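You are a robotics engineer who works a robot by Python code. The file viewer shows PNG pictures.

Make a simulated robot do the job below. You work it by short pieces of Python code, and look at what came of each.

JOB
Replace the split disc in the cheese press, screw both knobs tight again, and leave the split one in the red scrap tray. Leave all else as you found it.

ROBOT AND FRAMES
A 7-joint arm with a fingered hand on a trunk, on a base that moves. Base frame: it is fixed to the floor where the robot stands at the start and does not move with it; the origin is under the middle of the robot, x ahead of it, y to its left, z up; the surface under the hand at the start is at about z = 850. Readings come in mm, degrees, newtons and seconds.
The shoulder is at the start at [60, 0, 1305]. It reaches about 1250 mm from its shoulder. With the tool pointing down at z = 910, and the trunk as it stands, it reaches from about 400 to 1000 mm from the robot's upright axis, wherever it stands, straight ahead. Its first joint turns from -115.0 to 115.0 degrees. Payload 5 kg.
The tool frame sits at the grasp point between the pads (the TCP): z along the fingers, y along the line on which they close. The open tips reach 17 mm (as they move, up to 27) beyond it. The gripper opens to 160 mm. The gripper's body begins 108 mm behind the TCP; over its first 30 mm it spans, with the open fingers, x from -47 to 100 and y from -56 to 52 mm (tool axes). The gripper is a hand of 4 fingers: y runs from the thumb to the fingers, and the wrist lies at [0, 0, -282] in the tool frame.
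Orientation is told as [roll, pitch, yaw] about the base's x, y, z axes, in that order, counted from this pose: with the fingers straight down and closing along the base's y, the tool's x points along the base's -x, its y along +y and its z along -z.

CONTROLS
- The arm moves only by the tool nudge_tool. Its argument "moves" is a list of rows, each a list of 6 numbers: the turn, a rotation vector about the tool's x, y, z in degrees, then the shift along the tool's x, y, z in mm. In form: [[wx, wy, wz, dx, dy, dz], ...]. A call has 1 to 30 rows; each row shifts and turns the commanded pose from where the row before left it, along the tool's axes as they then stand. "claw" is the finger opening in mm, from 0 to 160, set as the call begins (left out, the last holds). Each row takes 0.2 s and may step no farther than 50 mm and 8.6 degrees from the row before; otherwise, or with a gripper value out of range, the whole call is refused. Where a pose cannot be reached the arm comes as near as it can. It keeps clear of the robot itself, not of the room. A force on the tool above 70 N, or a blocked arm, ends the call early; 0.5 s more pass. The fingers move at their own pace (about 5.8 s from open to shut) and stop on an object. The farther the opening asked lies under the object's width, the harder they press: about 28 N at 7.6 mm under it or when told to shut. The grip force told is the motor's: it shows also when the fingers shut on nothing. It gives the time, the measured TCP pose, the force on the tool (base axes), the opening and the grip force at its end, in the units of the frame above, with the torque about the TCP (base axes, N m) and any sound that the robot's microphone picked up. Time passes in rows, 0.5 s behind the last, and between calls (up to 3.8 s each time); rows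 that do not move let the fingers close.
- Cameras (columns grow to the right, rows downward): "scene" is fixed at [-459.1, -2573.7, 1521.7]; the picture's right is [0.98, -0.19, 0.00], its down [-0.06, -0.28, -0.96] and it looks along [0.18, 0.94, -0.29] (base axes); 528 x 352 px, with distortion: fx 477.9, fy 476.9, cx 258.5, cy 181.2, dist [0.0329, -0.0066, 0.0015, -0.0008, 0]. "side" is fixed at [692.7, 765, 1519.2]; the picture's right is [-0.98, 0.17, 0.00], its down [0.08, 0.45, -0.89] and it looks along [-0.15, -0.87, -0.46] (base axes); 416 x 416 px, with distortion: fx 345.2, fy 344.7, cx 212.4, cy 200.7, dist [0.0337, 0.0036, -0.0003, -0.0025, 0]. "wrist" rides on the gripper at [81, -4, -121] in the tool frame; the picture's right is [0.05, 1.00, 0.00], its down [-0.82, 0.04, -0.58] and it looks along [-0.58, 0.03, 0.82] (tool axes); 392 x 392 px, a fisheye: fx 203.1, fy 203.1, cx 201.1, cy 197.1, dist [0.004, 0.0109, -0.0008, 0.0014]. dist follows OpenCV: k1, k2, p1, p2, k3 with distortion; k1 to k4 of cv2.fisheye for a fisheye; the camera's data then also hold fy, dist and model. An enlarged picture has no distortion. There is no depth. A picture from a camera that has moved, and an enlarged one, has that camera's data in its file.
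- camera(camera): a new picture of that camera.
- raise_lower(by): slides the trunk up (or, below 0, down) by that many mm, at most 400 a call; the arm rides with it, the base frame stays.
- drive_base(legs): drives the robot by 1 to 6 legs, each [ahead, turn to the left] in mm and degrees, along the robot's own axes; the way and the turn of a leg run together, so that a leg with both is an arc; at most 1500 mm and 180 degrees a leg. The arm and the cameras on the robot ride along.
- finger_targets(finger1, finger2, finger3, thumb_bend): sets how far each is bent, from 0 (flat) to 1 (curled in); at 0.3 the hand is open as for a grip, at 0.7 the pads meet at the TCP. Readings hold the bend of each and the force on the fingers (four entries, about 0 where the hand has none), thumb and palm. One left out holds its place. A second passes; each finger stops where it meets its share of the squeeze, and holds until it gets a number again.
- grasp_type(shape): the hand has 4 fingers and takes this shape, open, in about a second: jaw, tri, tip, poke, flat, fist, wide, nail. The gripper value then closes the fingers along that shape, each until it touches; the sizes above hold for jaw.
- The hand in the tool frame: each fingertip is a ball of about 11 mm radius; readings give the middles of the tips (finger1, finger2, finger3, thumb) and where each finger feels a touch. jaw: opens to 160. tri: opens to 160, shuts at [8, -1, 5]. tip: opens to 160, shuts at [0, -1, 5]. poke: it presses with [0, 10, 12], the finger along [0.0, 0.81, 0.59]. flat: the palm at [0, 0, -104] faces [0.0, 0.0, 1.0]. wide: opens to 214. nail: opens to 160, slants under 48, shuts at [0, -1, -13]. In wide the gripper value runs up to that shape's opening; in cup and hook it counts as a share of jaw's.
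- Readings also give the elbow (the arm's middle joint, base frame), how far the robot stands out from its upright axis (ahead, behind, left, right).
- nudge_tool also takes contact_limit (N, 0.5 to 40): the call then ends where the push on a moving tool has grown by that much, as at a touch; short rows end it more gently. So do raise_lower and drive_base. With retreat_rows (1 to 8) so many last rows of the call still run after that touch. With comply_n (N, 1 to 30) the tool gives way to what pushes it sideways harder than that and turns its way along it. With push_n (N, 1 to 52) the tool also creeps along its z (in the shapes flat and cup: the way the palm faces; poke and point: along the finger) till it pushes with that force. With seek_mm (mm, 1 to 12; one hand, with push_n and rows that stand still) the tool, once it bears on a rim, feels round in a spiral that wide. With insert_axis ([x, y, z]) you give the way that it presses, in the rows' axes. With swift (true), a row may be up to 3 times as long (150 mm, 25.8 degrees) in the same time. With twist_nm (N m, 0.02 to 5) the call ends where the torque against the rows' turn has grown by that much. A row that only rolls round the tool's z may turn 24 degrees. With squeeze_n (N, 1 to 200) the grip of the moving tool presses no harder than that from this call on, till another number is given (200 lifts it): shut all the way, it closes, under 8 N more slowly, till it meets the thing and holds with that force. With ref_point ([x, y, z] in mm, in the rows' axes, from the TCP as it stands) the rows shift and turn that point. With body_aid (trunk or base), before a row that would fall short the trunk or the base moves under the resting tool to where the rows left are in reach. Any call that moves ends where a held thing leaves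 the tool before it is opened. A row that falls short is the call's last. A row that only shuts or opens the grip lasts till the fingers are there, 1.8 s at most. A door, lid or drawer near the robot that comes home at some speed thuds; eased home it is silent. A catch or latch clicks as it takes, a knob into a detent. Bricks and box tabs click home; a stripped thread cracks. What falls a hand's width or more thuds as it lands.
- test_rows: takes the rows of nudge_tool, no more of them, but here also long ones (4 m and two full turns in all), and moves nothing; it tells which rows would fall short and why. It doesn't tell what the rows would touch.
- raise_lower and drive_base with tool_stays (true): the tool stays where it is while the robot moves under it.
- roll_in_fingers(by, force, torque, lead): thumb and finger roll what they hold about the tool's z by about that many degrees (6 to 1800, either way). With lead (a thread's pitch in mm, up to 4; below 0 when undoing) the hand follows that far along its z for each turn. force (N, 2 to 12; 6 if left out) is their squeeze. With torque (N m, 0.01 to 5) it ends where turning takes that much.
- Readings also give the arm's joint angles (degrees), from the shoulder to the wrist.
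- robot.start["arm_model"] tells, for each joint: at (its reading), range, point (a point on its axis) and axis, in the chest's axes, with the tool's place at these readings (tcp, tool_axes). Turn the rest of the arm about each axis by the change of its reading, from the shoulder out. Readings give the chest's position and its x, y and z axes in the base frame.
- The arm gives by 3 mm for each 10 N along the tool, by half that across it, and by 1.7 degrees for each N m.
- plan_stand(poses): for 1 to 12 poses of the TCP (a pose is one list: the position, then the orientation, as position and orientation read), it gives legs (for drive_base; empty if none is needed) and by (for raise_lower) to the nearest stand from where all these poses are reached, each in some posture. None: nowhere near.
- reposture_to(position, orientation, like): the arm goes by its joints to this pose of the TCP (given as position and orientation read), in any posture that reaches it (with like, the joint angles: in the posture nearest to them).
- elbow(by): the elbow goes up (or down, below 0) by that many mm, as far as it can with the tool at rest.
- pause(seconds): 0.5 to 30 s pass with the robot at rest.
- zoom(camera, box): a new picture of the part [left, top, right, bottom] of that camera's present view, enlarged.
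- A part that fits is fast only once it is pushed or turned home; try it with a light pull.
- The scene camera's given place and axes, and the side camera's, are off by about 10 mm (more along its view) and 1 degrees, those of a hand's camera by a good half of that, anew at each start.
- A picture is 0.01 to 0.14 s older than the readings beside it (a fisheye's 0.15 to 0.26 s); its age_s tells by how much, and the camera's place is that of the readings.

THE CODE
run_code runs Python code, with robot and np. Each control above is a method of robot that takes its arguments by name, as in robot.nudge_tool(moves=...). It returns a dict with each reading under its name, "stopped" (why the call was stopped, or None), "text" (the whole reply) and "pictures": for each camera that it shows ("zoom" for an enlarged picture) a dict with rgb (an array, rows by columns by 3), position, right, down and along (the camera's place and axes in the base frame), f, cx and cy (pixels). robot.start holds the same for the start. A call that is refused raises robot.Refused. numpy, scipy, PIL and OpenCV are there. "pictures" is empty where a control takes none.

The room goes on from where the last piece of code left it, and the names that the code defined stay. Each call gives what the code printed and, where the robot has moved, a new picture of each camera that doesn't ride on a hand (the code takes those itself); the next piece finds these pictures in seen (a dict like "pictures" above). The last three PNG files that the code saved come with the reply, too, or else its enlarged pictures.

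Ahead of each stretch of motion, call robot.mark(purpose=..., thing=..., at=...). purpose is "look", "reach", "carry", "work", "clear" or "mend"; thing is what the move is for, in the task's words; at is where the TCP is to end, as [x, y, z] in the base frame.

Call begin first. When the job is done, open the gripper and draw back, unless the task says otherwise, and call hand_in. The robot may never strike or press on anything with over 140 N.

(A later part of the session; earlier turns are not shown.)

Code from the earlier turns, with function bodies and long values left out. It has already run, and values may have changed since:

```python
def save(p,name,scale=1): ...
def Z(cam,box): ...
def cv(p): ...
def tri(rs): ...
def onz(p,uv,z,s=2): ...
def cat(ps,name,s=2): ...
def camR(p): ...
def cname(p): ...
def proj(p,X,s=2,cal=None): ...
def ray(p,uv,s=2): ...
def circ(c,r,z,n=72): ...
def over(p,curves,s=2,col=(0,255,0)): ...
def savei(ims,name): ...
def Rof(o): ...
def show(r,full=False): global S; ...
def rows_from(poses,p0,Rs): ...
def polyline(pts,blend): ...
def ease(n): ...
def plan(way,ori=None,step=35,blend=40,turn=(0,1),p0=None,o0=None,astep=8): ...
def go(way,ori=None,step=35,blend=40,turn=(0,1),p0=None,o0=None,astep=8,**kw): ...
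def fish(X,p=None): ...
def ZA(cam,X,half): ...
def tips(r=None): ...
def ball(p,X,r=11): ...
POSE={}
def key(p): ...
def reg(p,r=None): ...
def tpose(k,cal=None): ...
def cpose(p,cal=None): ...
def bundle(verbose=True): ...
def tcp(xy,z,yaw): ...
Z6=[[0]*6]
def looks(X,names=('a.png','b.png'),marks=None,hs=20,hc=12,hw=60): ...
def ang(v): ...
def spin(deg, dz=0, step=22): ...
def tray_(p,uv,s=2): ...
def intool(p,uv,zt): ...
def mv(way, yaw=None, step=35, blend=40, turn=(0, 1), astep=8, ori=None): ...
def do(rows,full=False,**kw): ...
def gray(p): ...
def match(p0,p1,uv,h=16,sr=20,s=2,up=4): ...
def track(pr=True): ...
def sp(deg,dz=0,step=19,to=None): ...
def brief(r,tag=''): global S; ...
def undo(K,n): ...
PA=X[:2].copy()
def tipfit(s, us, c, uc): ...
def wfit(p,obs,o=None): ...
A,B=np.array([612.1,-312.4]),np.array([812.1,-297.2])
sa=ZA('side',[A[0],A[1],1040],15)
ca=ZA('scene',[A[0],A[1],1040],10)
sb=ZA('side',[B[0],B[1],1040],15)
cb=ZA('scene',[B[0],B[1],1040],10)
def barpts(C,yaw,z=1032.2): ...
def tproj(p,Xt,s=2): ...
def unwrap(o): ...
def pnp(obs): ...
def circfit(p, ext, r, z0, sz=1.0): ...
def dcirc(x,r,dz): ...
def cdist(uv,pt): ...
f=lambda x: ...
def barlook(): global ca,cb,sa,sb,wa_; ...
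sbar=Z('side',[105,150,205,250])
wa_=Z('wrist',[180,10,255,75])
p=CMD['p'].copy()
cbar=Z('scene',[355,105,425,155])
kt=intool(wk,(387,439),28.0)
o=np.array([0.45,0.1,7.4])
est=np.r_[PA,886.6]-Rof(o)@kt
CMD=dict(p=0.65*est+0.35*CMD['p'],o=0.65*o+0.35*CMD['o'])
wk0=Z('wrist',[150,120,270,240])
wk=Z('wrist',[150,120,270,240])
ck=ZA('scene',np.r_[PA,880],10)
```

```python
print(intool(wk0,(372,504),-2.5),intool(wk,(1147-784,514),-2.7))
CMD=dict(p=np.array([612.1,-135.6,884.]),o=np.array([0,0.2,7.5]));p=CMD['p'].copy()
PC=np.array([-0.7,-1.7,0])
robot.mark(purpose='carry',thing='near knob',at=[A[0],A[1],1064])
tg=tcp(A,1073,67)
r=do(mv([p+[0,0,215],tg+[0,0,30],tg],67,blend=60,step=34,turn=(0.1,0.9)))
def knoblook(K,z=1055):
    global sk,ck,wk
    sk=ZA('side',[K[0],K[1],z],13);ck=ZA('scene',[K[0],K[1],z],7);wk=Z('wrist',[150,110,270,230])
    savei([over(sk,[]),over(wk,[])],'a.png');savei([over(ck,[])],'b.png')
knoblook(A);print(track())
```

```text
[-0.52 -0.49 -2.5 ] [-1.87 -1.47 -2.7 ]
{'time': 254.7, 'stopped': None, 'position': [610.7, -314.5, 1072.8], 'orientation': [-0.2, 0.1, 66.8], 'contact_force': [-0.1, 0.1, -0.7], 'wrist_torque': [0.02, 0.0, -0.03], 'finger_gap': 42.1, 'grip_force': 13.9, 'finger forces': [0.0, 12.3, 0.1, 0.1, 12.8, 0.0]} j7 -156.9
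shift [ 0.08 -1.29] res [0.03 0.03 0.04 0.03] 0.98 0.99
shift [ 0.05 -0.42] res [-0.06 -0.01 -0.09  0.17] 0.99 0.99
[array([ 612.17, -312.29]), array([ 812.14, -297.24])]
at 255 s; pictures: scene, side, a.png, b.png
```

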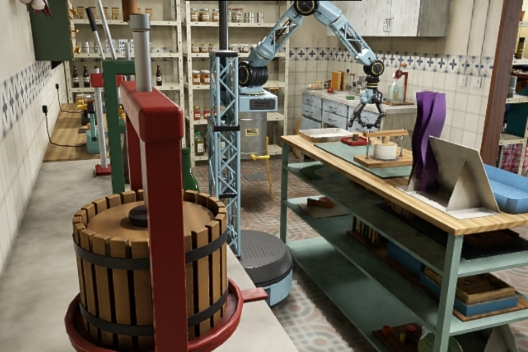

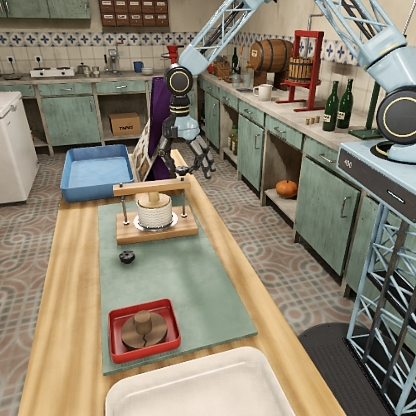

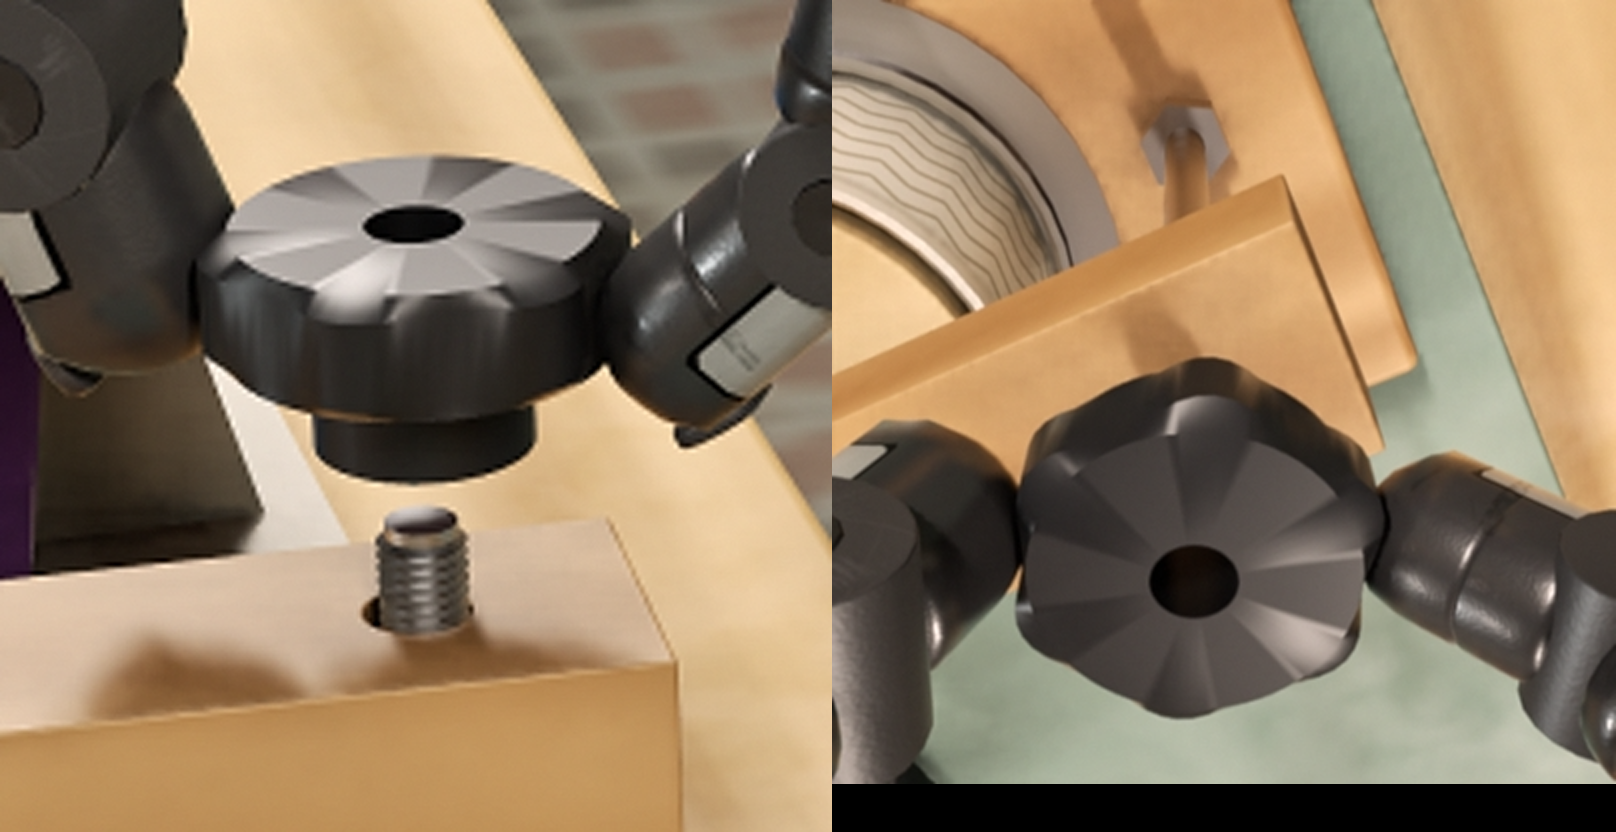

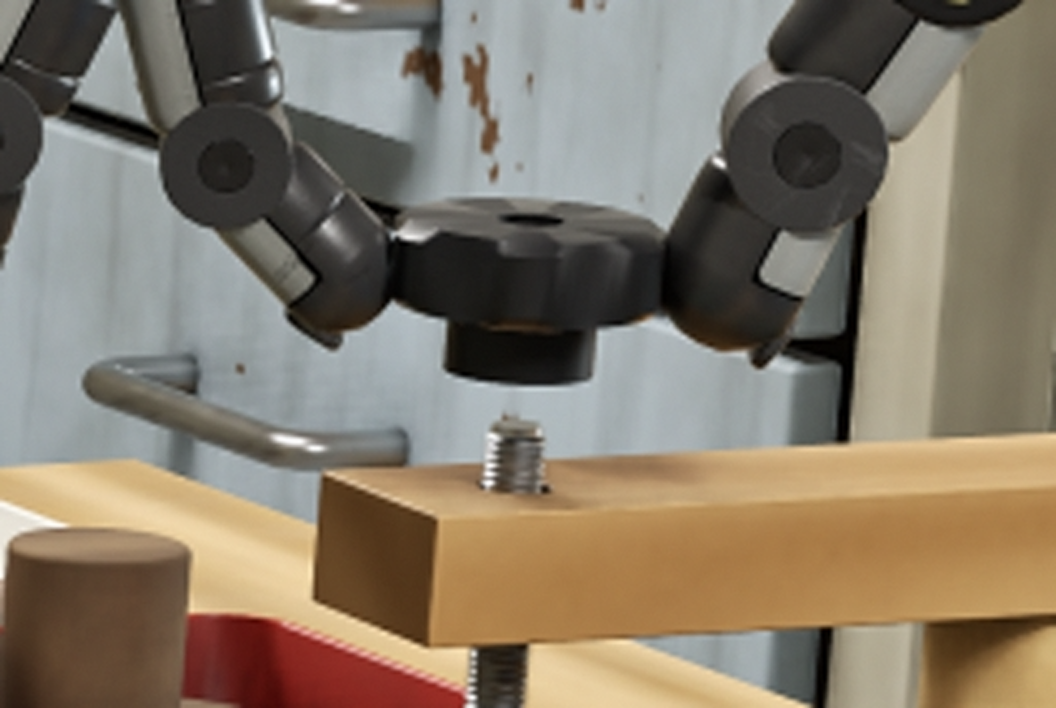

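```python
def t2(us,uc): return tri([ray(sk,us),ray(ck,uc)])
kt_=t2((413,223),(532,218.5));kb_=t2((425.5,438),(518.5,371));rt_=t2((421,521),(517,427))
print(kt_,kb_,rt_,sep='\n')
print('in tool',intool(wk,(1194-832,581),-2.7))
# check with the wrist picture against the rod's foot nut and the bar corner
cc=t2((610,519),(437,517));cd=t2((678,660),(322,474));print(cc,cd)
x=pnp([(wk,cc[0],(1297-832,218)),(wk,cd[0],(1383-832,447))])
print(x[:3]+Rof(x[3:])@intool(wk,(1194-832,581),x[2]-kt_[0][2]))
```

```text
(array([ 611.47, -313.82, 1076.97]), array([0.07, 0.07]))
(array([ 611.17, -313.94, 1051.77]), array([0.13, 0.13]))
(array([ 612.09, -313.19, 1042.31]), array([0.2, 0.2]))
in tool [-1.85 -1.51 -2.7 ]
(array([ 589.7 , -333.29, 1032.09]), array([0.15, 0.15])) (array([ 586.43, -295.27, 1031.76]), array([0.12, 0.12]))
pnp [ 610.45 -311.91 1072.96   -0.2     0.1    66.9 ] res [-1.82  1.66  2.22 -1.54 -0.21  2.16  0.14  0.01  0.01  0.86]
[ 612.26 -311.67 1076.97]
at 255 s; pictures: none, as the robot has not moved
```

```python
p=CMD['p'].copy()
r=do(mv([p+[0.85,0.4,-4],p+[0.85,0.4,-18]],step=2.5,blend=2),contact_limit=4,full=True)
knoblook(A)
```

```text
time: 257.1
position: [610.9, -312.6, 1060.4]
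orientation: [-0.2, 0.1, 66.9]
contact_force: [-0.6, -0.6, 2.0]
wrist_torque: [0.0, 0.05, -0.02]
finger_gap: 41.1
grip_force: 14.0
shape: tip
bend: [0.27, 0.6, 0.27, 0.59]
finger forces: [0.0, 12.5, 0.0, 0.0, 12.9, 0.0]
fingertips: [[30.2, 95.0, 5.8], [0.1, 29.9, 6.4], [-29.6, 94.3, 4.9], [0.3, -32.8, 4.3]]
touch: [-, [-1.5, 22.7, 6.0], -, [0.4, -23.4, 4.0]]
joint angles: [58.1, 41.7, 37.8, 108.1, -36.9, 42.9, -156.1]
elbow: [272.0, -289.4, 1654.5]
joints allow a turn about the tool's z of: [360.0, -40.0]
trunk travel left (down, up): [-660.0, 330.0]
robot x, y, heading: [-0.8, 2.0, -0.3]
stands out: [696.0, 310.0, 350.0, 416.0]
chest position: [0.2, -0.7, 1304.1]
chest axes: [[1.0, 0.0, 0.0], [0.0, 1.0, 0.0002], [0.0, -0.0002, 1.0]]
stopped in row 9: the force on the tool changed by as much as was asked; the commanded pose now lies on the row's line, as far along as the tool got
at 257 s; pictures: scene, side, a.png, b.png
```

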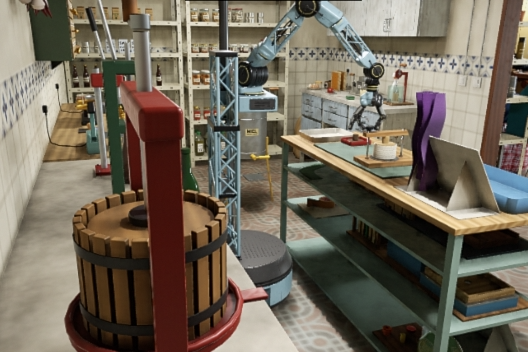

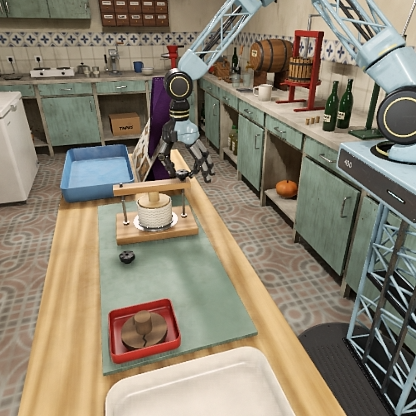

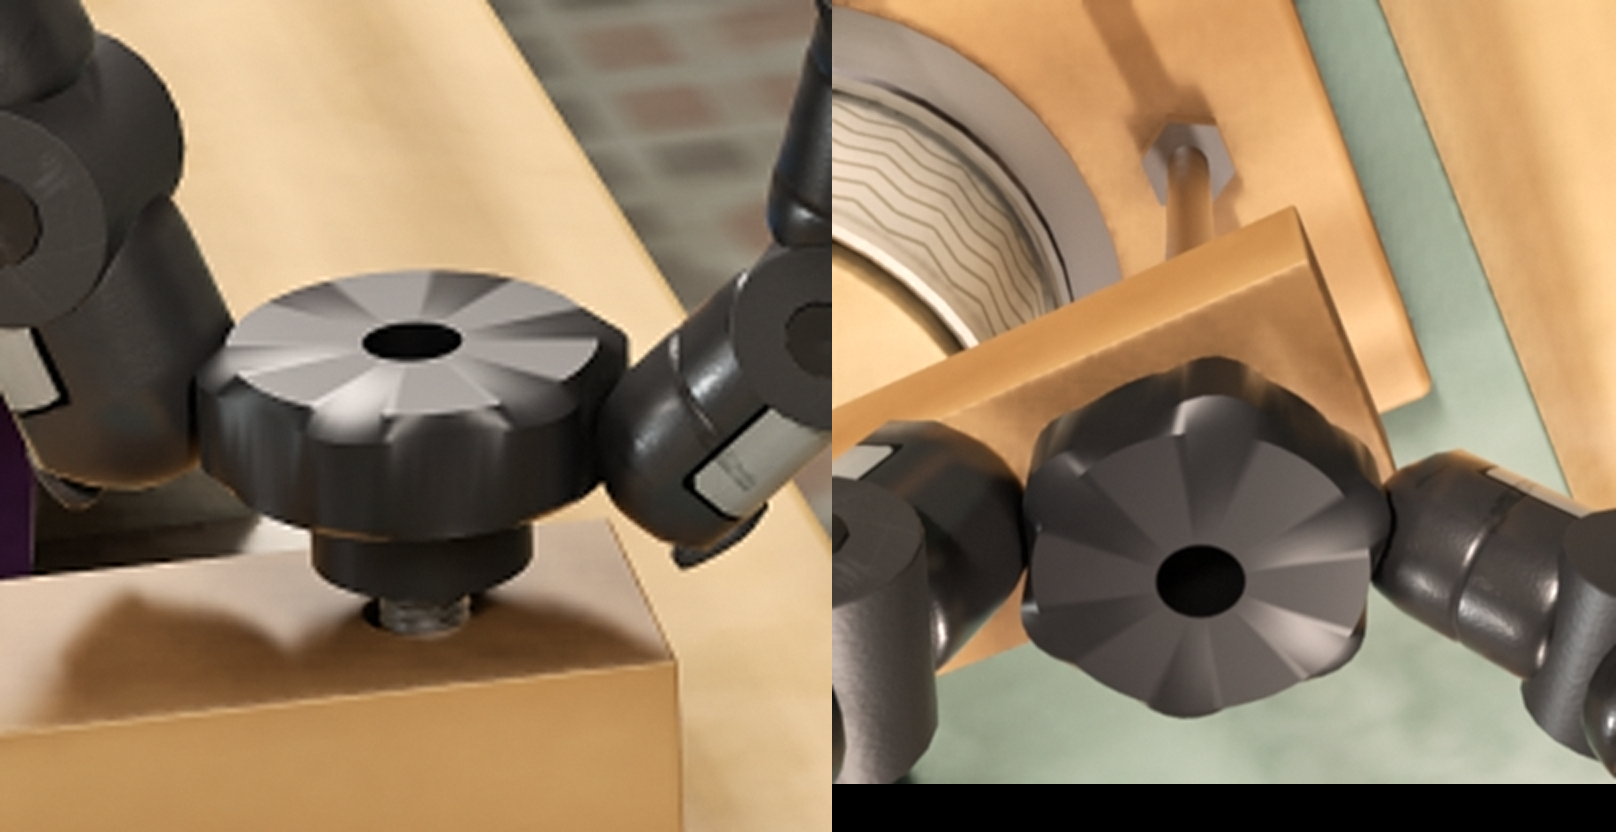

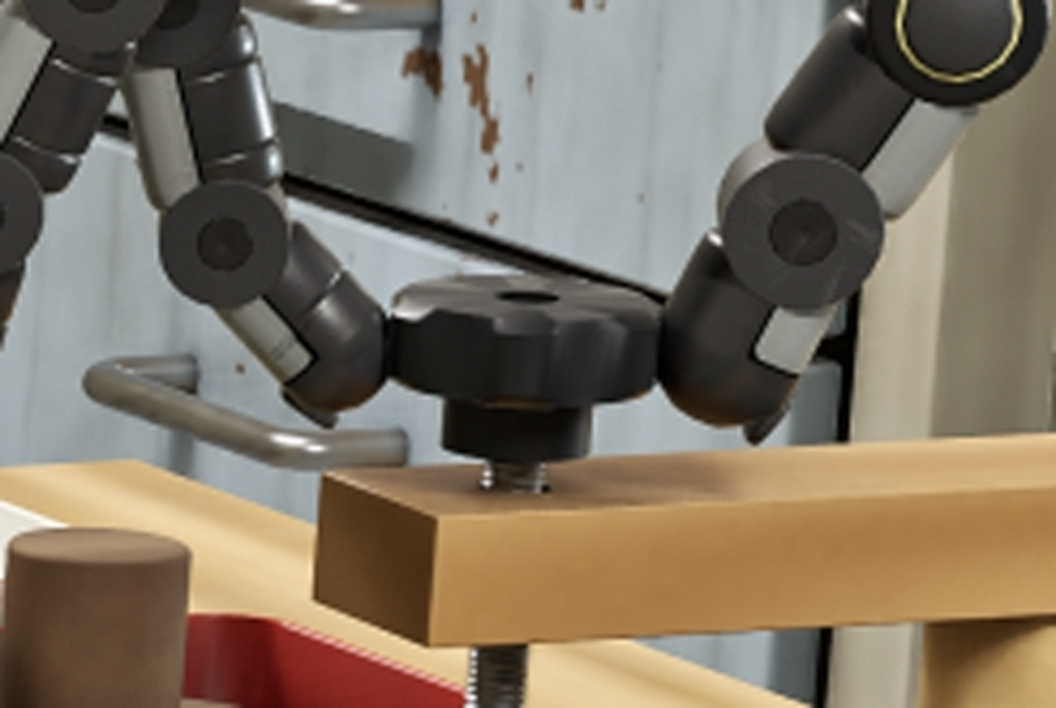

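```python
print(t2((412,342),(528,296)),intool(wk,(1201-832,581),-2.7))
PC=np.array([-1.2,-1.0,0])
CMD=dict(p=tcp(A,1061.2,67),o=np.array([0,0,67.]))
robot.mark(purpose='work',thing='near knob (screw tight)',at=[A[0],A[1],1056])
r=brief(robot.nudge_tool(moves=sp(-360,-1.8,17)+Z6*3,ref_point=PC.tolist(),twist_nm=0.25),'turn')
knoblook(A);print(track())
```

```text
(array([ 612.37, -312.48, 1063.82]), array([0.03, 0.03])) [-1.81 -0.67 -2.7 ]
turn 262.5 None [ 611.9 -313.3 1058.9] [-0.1  0.  66.4] F [-1.52 -3.52  0.61] T [0.   0.09 0.04] gap 40.7 []
shift [ 0.08 -1.29] res [0.03 0.03 0.04 0.03] 0.98 0.98
shift [ 0.05 -0.42] res [-0.06 -0.01 -0.09  0.17] 0.99 0.99
[array([ 612.17, -312.29]), array([ 812.14, -297.24])]
at 263 s; pictures: scene, side, a.png, b.png
```

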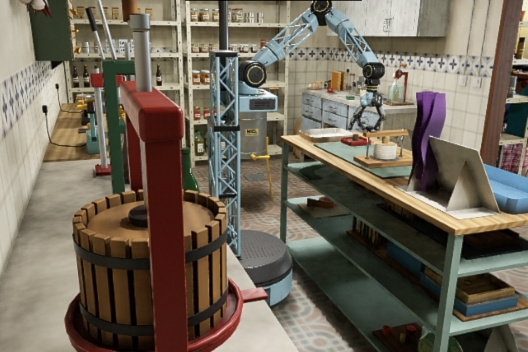

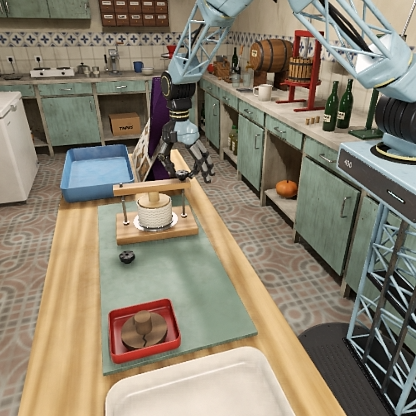

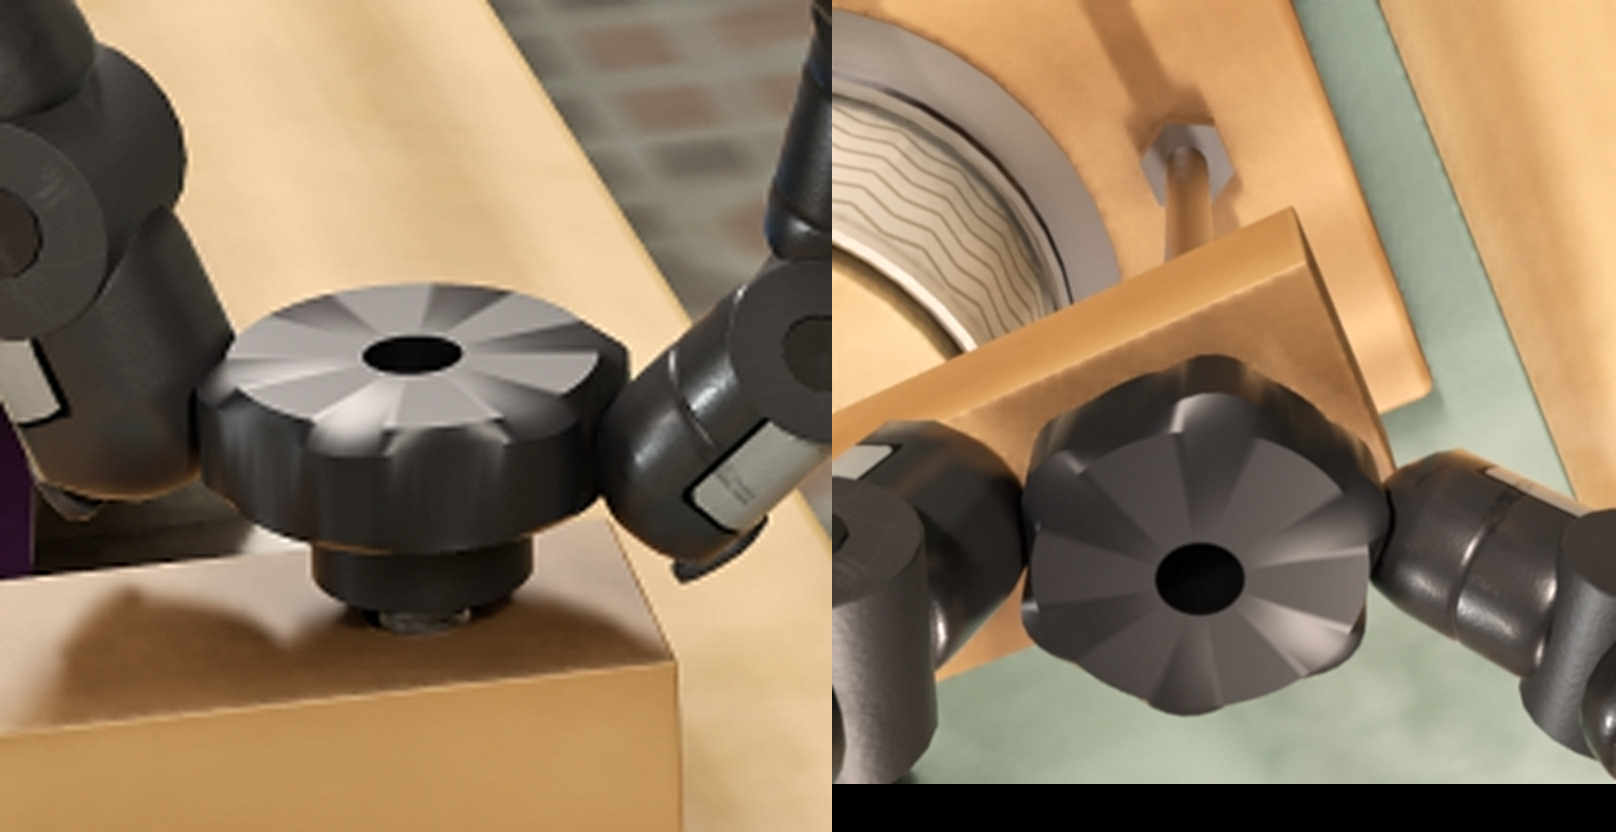

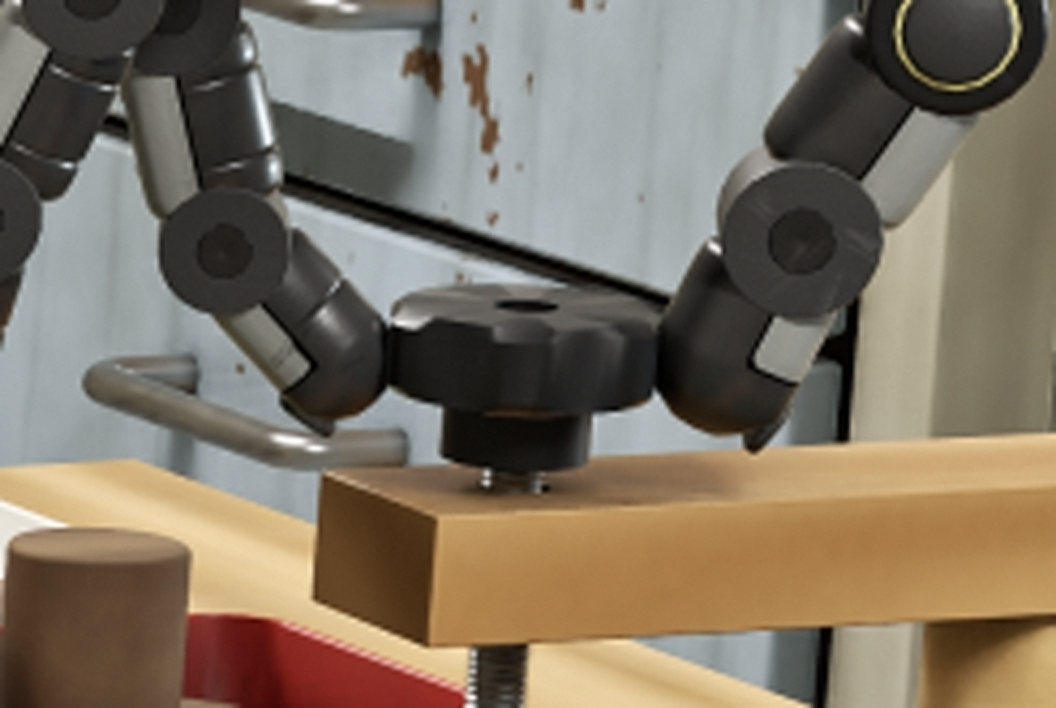

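```python
CMD['p']=CMD['p']+[0.15,0.4,0];PC=np.array([0,-0.6,0])
def tighten(K,n,dz0=0):
    for i in range(n):
        r=brief(robot.nudge_tool(moves=Z6+sp(360,dz0 if i==0 else 0,23,to=K),claw=55,ref_point=PC.tolist()),'back')
        if r['stopped']: return
        r=brief(robot.nudge_tool(moves=Z6*2+sp(-360,-1.5),claw=32,squeeze_n=14,ref_point=PC.tolist(),twist_nm=0.2),'turn')
        if r['stopped'] or np.linalg.norm(r['contact_force'])>7: return
tighten(A,2,0.4)
knoblook(A);print(track(),CMD)
```

```text
back 267.8 None [ 612.3 -310.8 1058.9] [-0.1  0.1 67.1] F [-0.9 -0.5 -0.6] T [-0.02  0.    0.03] gap 56.4 []
turn 273.6 None [ 612.9 -311.  1056.9] [-0.2 -0.2 66.5] F [ 2.1 -0.4  0.2] T [-0.01  0.02  0.05] gap 41.4 []
back 278.9 None [ 612.6 -310.8 1056.7] [ 0.   0.1 67.1] F [-0.5 -0.1 -0.4] T [0.04 0.02 0.  ] gap 55.3 []
turn 284.7 None [ 613.2 -311.9 1053.8] [-0.1 -0.1 66.8] F [-0.2 -1.4 -0.5] T [0.   0.04 0.01] gap 41.3 []
shift [ 0.08 -1.29] res [0.03 0.03 0.04 0.03] 0.98 0.99
shift [ 0.05 -0.42] res [-0.06 -0.01 -0.09  0.17] 0.99 0.99
[array([ 612.17, -312.29]), array([ 812.14, -297.24])] {'p': array([ 611.55, -312.17, 1056.8 ]), 'o': array([   0.,    0., -293.])}
at 285 s; pictures: scene, side, a.png, b.png
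```

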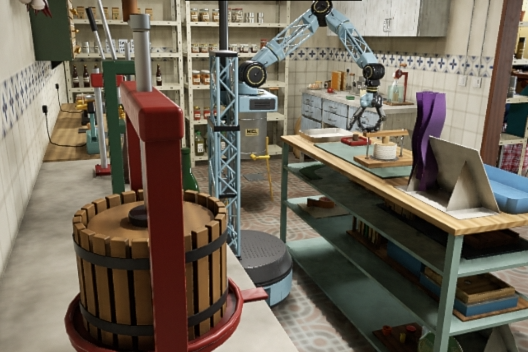

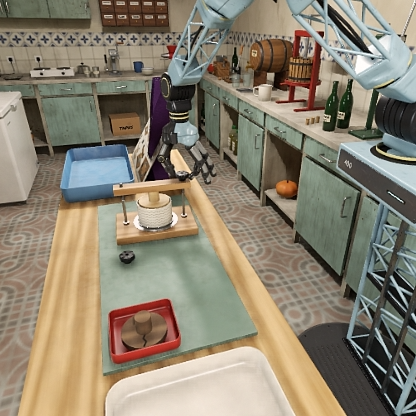

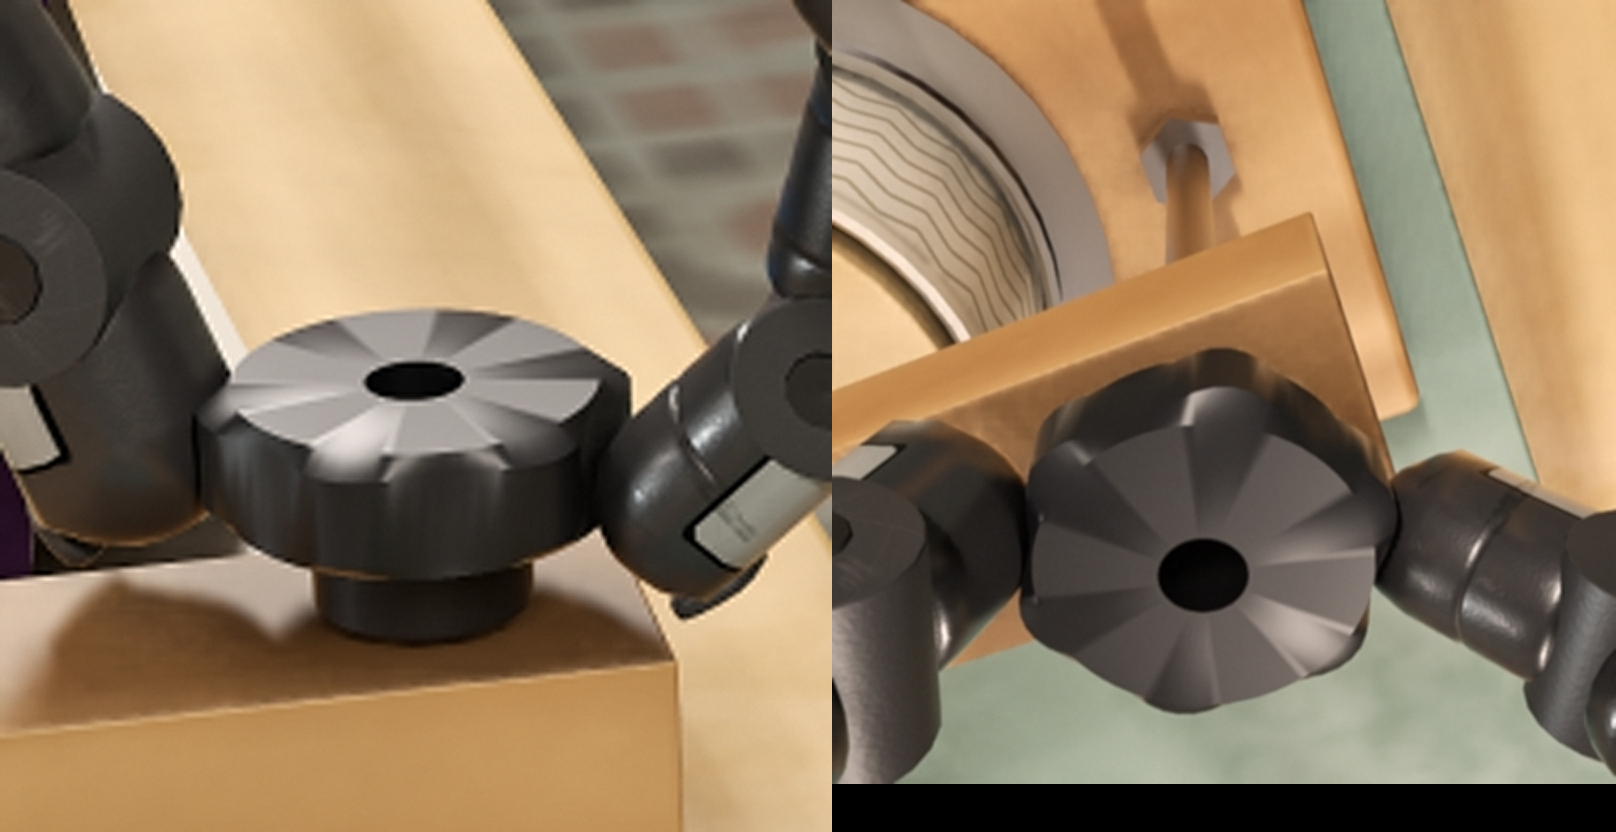

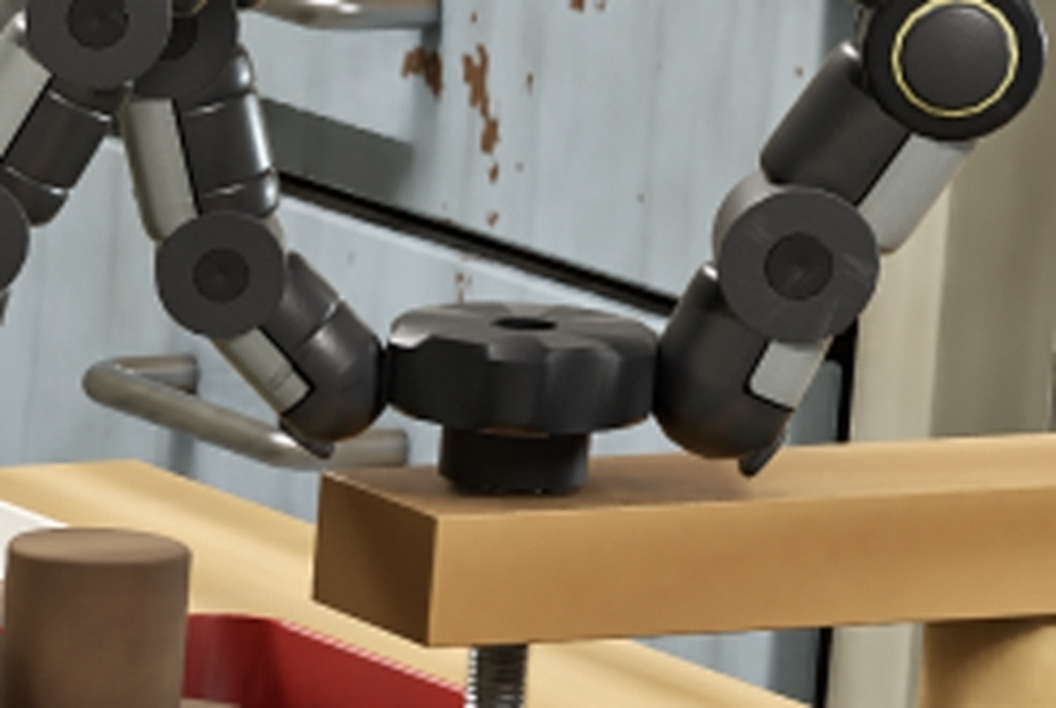

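```python
def ztop(K,v): 
    zs=np.linspace(1050,1080,601);return zs[np.argmin(abs(proj(sk,np.c_[np.tile(K,(601,1)),zs])[:,1]-v))]
print(ztop(A,381))
r=brief(robot.nudge_tool(moves=Z6+sp(360,1.6,23,to=A),claw=55,ref_point=PC.tolist()),'back')
degs=[6,12]+[18]*11+[14,10]+[8]*13;print(sum(degs),len(degs))
rows=[[0,0,d,0,0,d*1.4/360] for d in degs]
r=brief(robot.nudge_tool(moves=Z6*2+rows,claw=30,squeeze_n=26,ref_point=PC.tolist(),twist_nm=0.2),'turn');print(r['text'])
knoblook(A);print(track(),proj(sk,np.r_[A,1058.06]))
cbar=Z('scene',[355,105,425,155]);save(cbar,'c.png',2)
```

```text
1059.25
back 290.0 None [ 612.4 -310.9 1055. ] [ 0.  -0.3 66.9] F [ 0.1  0.5 -0.1] T [-0.01  0.01  0.01] gap 55.0 []
344 28
turn 297.6 stopped in row 30: the torque grew by the amount asked; the commanded pose is now the measured one [ 612.1 -311.1 1054.5] [ 0.1 -0.2 82.9] F [-1.  -1.1 -0.2] T [-0.02  0.05  0.2 ] gap 40.1 []
time: 297.6
position: [612.1, -311.1, 1054.5]
orientation: [0.1, -0.2, 82.9]
contact_force: [-1.0, -1.1, -0.2]
wrist_torque: [-0.02, 0.05, 0.2]
finger_gap: 40.1
grip_force: 25.8
shape: tip
bend: [0.27, 0.6, 0.27, 0.6]
finger forces: [0.0, 24.9, 0.1, 0.1, 24.0, 0.0]
fingertips: [[29.7, 95.3, 4.5], [0.1, 29.7, 5.9], [-29.5, 95.6, 4.5], [0.0, -31.0, 3.8]]
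touch: [-, [-0.6, 22.9, 6.3], -, [1.6, -23.3, 4.2]]
joint angles: [-4.5, 45.6, -45.7, 107.9, 45.0, 46.6, 121.3]
elbow: [437.1, 0.8, 1632.8]
joints allow a turn about the tool's z of: [60.0, -360.0]
trunk travel left (down, up): [-659.0, 331.0]
robot x, y, heading: [-0.8, 2.0, -0.3]
stands out: [698.0, 310.0, 350.0, 419.0]
chest position: [0.7, 0.3, 1304.3]
chest axes: [[1.0, 0.0, -0.0001], [0.0, 1.0, 0.0], [0.0001, 0.0, 1.0]]
stopped in row 30: the torque grew by the amount asked; the commanded pose is now the measured one
shift [ 0.15 -0.96] res [-0.06 -0.08 -0.08 -0.11] 0.97 0.99
shift [ 0.05 -0.42] res [-0.06 -0.01 -0.09  0.17] 0.98 0.99
[array([ 612.23, -311.96]), array([ 812.14, -297.24])] [416.71 391.27]
at 298 s; pictures: scene, side, a.png, b.png, c.png
```

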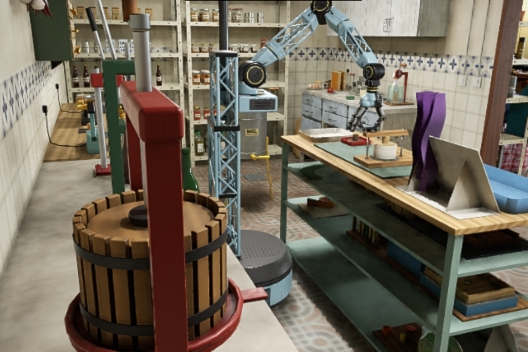

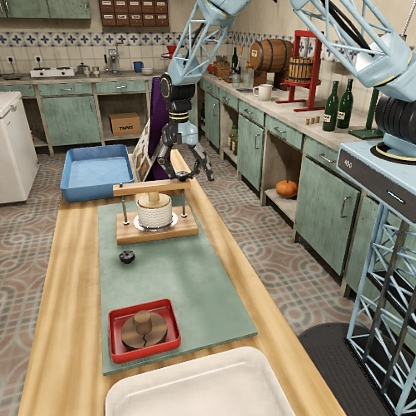

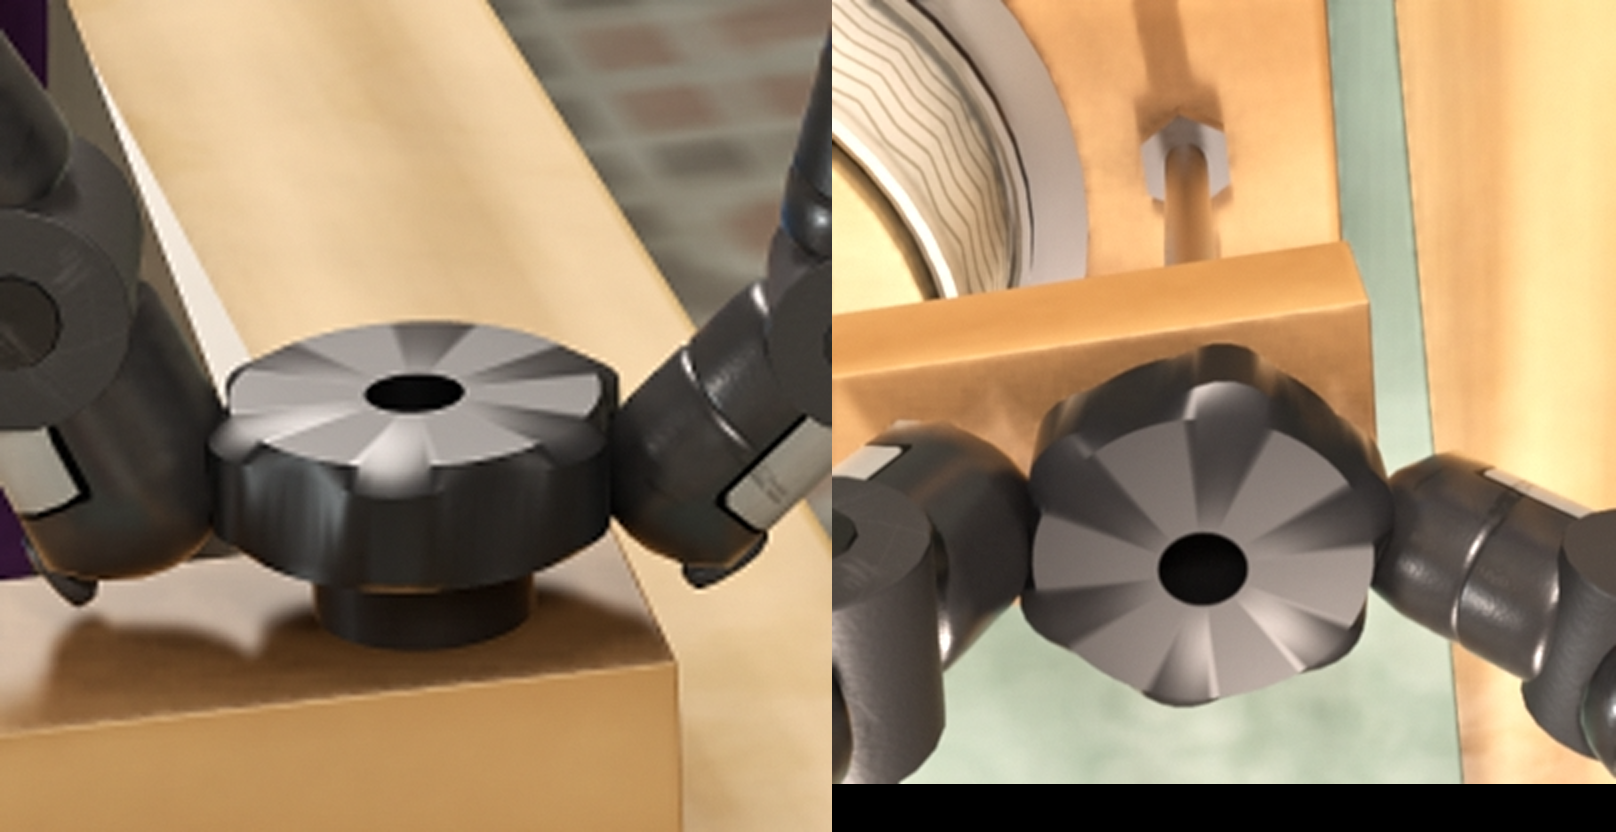

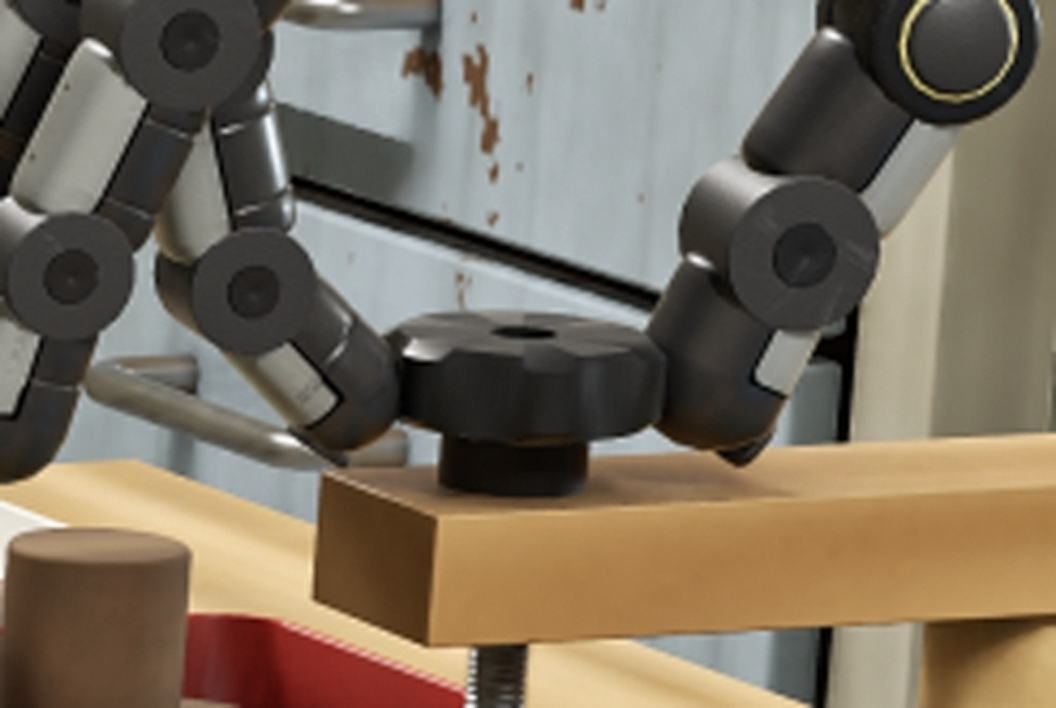

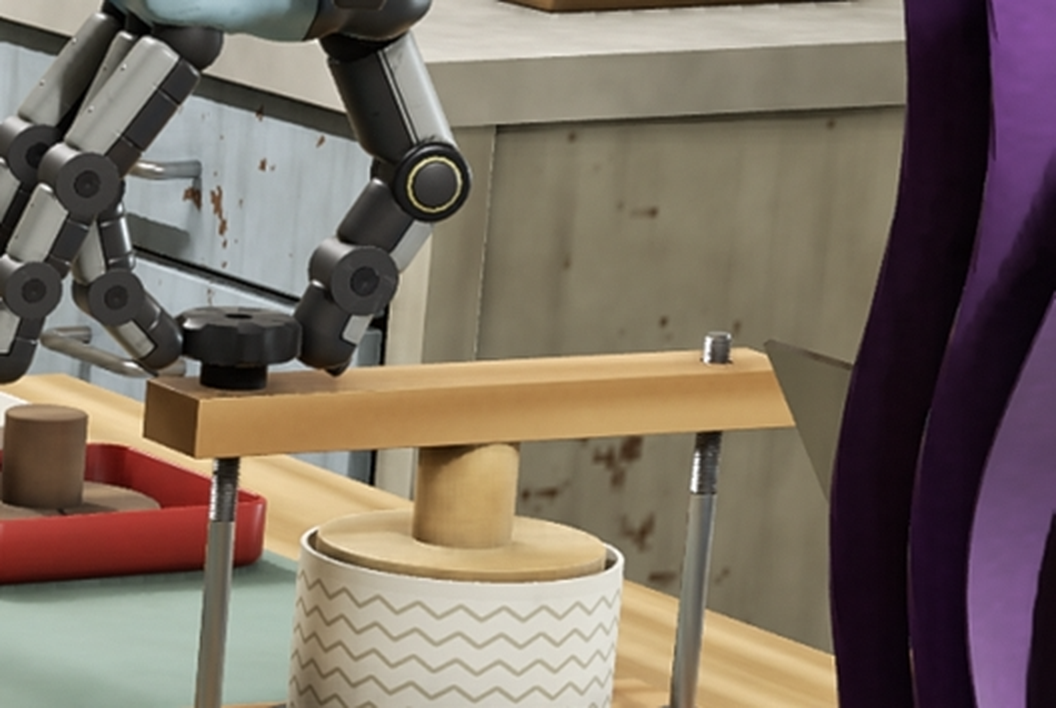

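```python
sk_prev=sk
r=brief(robot.nudge_tool(moves=[[0,0,2.5,0,0,0.01]]*14,ref_point=PC.tolist(),twist_nm=0.3),'tight');print(r['text'])
knoblook(A);print(track())
```

```text
tight 300.4 stopped in row 8: the torque grew by the amount asked; the commanded pose is now the measured one [ 612.3 -310.6 1054.5] [ 0.1  0.  65.6] F [0.  0.3 0. ] T [-0.02  0.    0.4 ] gap 40.2 []
time: 300.4
position: [612.3, -310.6, 1054.5]
orientation: [0.1, 0.0, 65.6]
contact_force: [0.0, 0.3, 0.0]
wrist_torque: [-0.02, 0.0, 0.4]
finger_gap: 40.2
grip_force: 26.0
shape: tip
bend: [0.27, 0.6, 0.27, 0.6]
finger forces: [0.0, 25.3, 0.0, 0.0, 26.4, 0.1]
fingertips: [[29.7, 95.3, 4.5], [0.1, 29.7, 5.9], [-29.5, 95.6, 4.5], [0.0, -31.0, 3.8]]
touch: [-, [-0.4, 22.7, 5.9], -, [1.5, -23.0, 3.5]]
joint angles: [-6.9, 47.4, -49.2, 107.9, 48.2, 48.3, 136.4]
elbow: [448.2, 14.5, 1620.5]
joints allow a turn about the tool's z of: [50.0, -360.0]
trunk travel left (down, up): [-659.0, 331.0]
robot x, y, heading: [-0.8, 2.0, -0.3]
stands out: [696.0, 310.0, 350.0, 414.0]
chest position: [0.7, 0.3, 1304.3]
chest axes: [[1.0, 0.0, -0.0001], [0.0, 1.0, 0.0], [0.0001, 0.0, 1.0]]
stopped in row 8: the torque grew by the amount asked; the commanded pose is now the measured one
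shift [ 0.07 -0.84] res [ 0.15  0.04  0.21 -0.15] 0.98 0.99
shift [ 0.05 -0.42] res [-0.06 -0.01 -0.09  0.17] 0.99 0.99
[array([ 612.16, -311.84]), array([ 812.14, -297.24])]
at 300 s; pictures: scene, side, a.png, b.png
```

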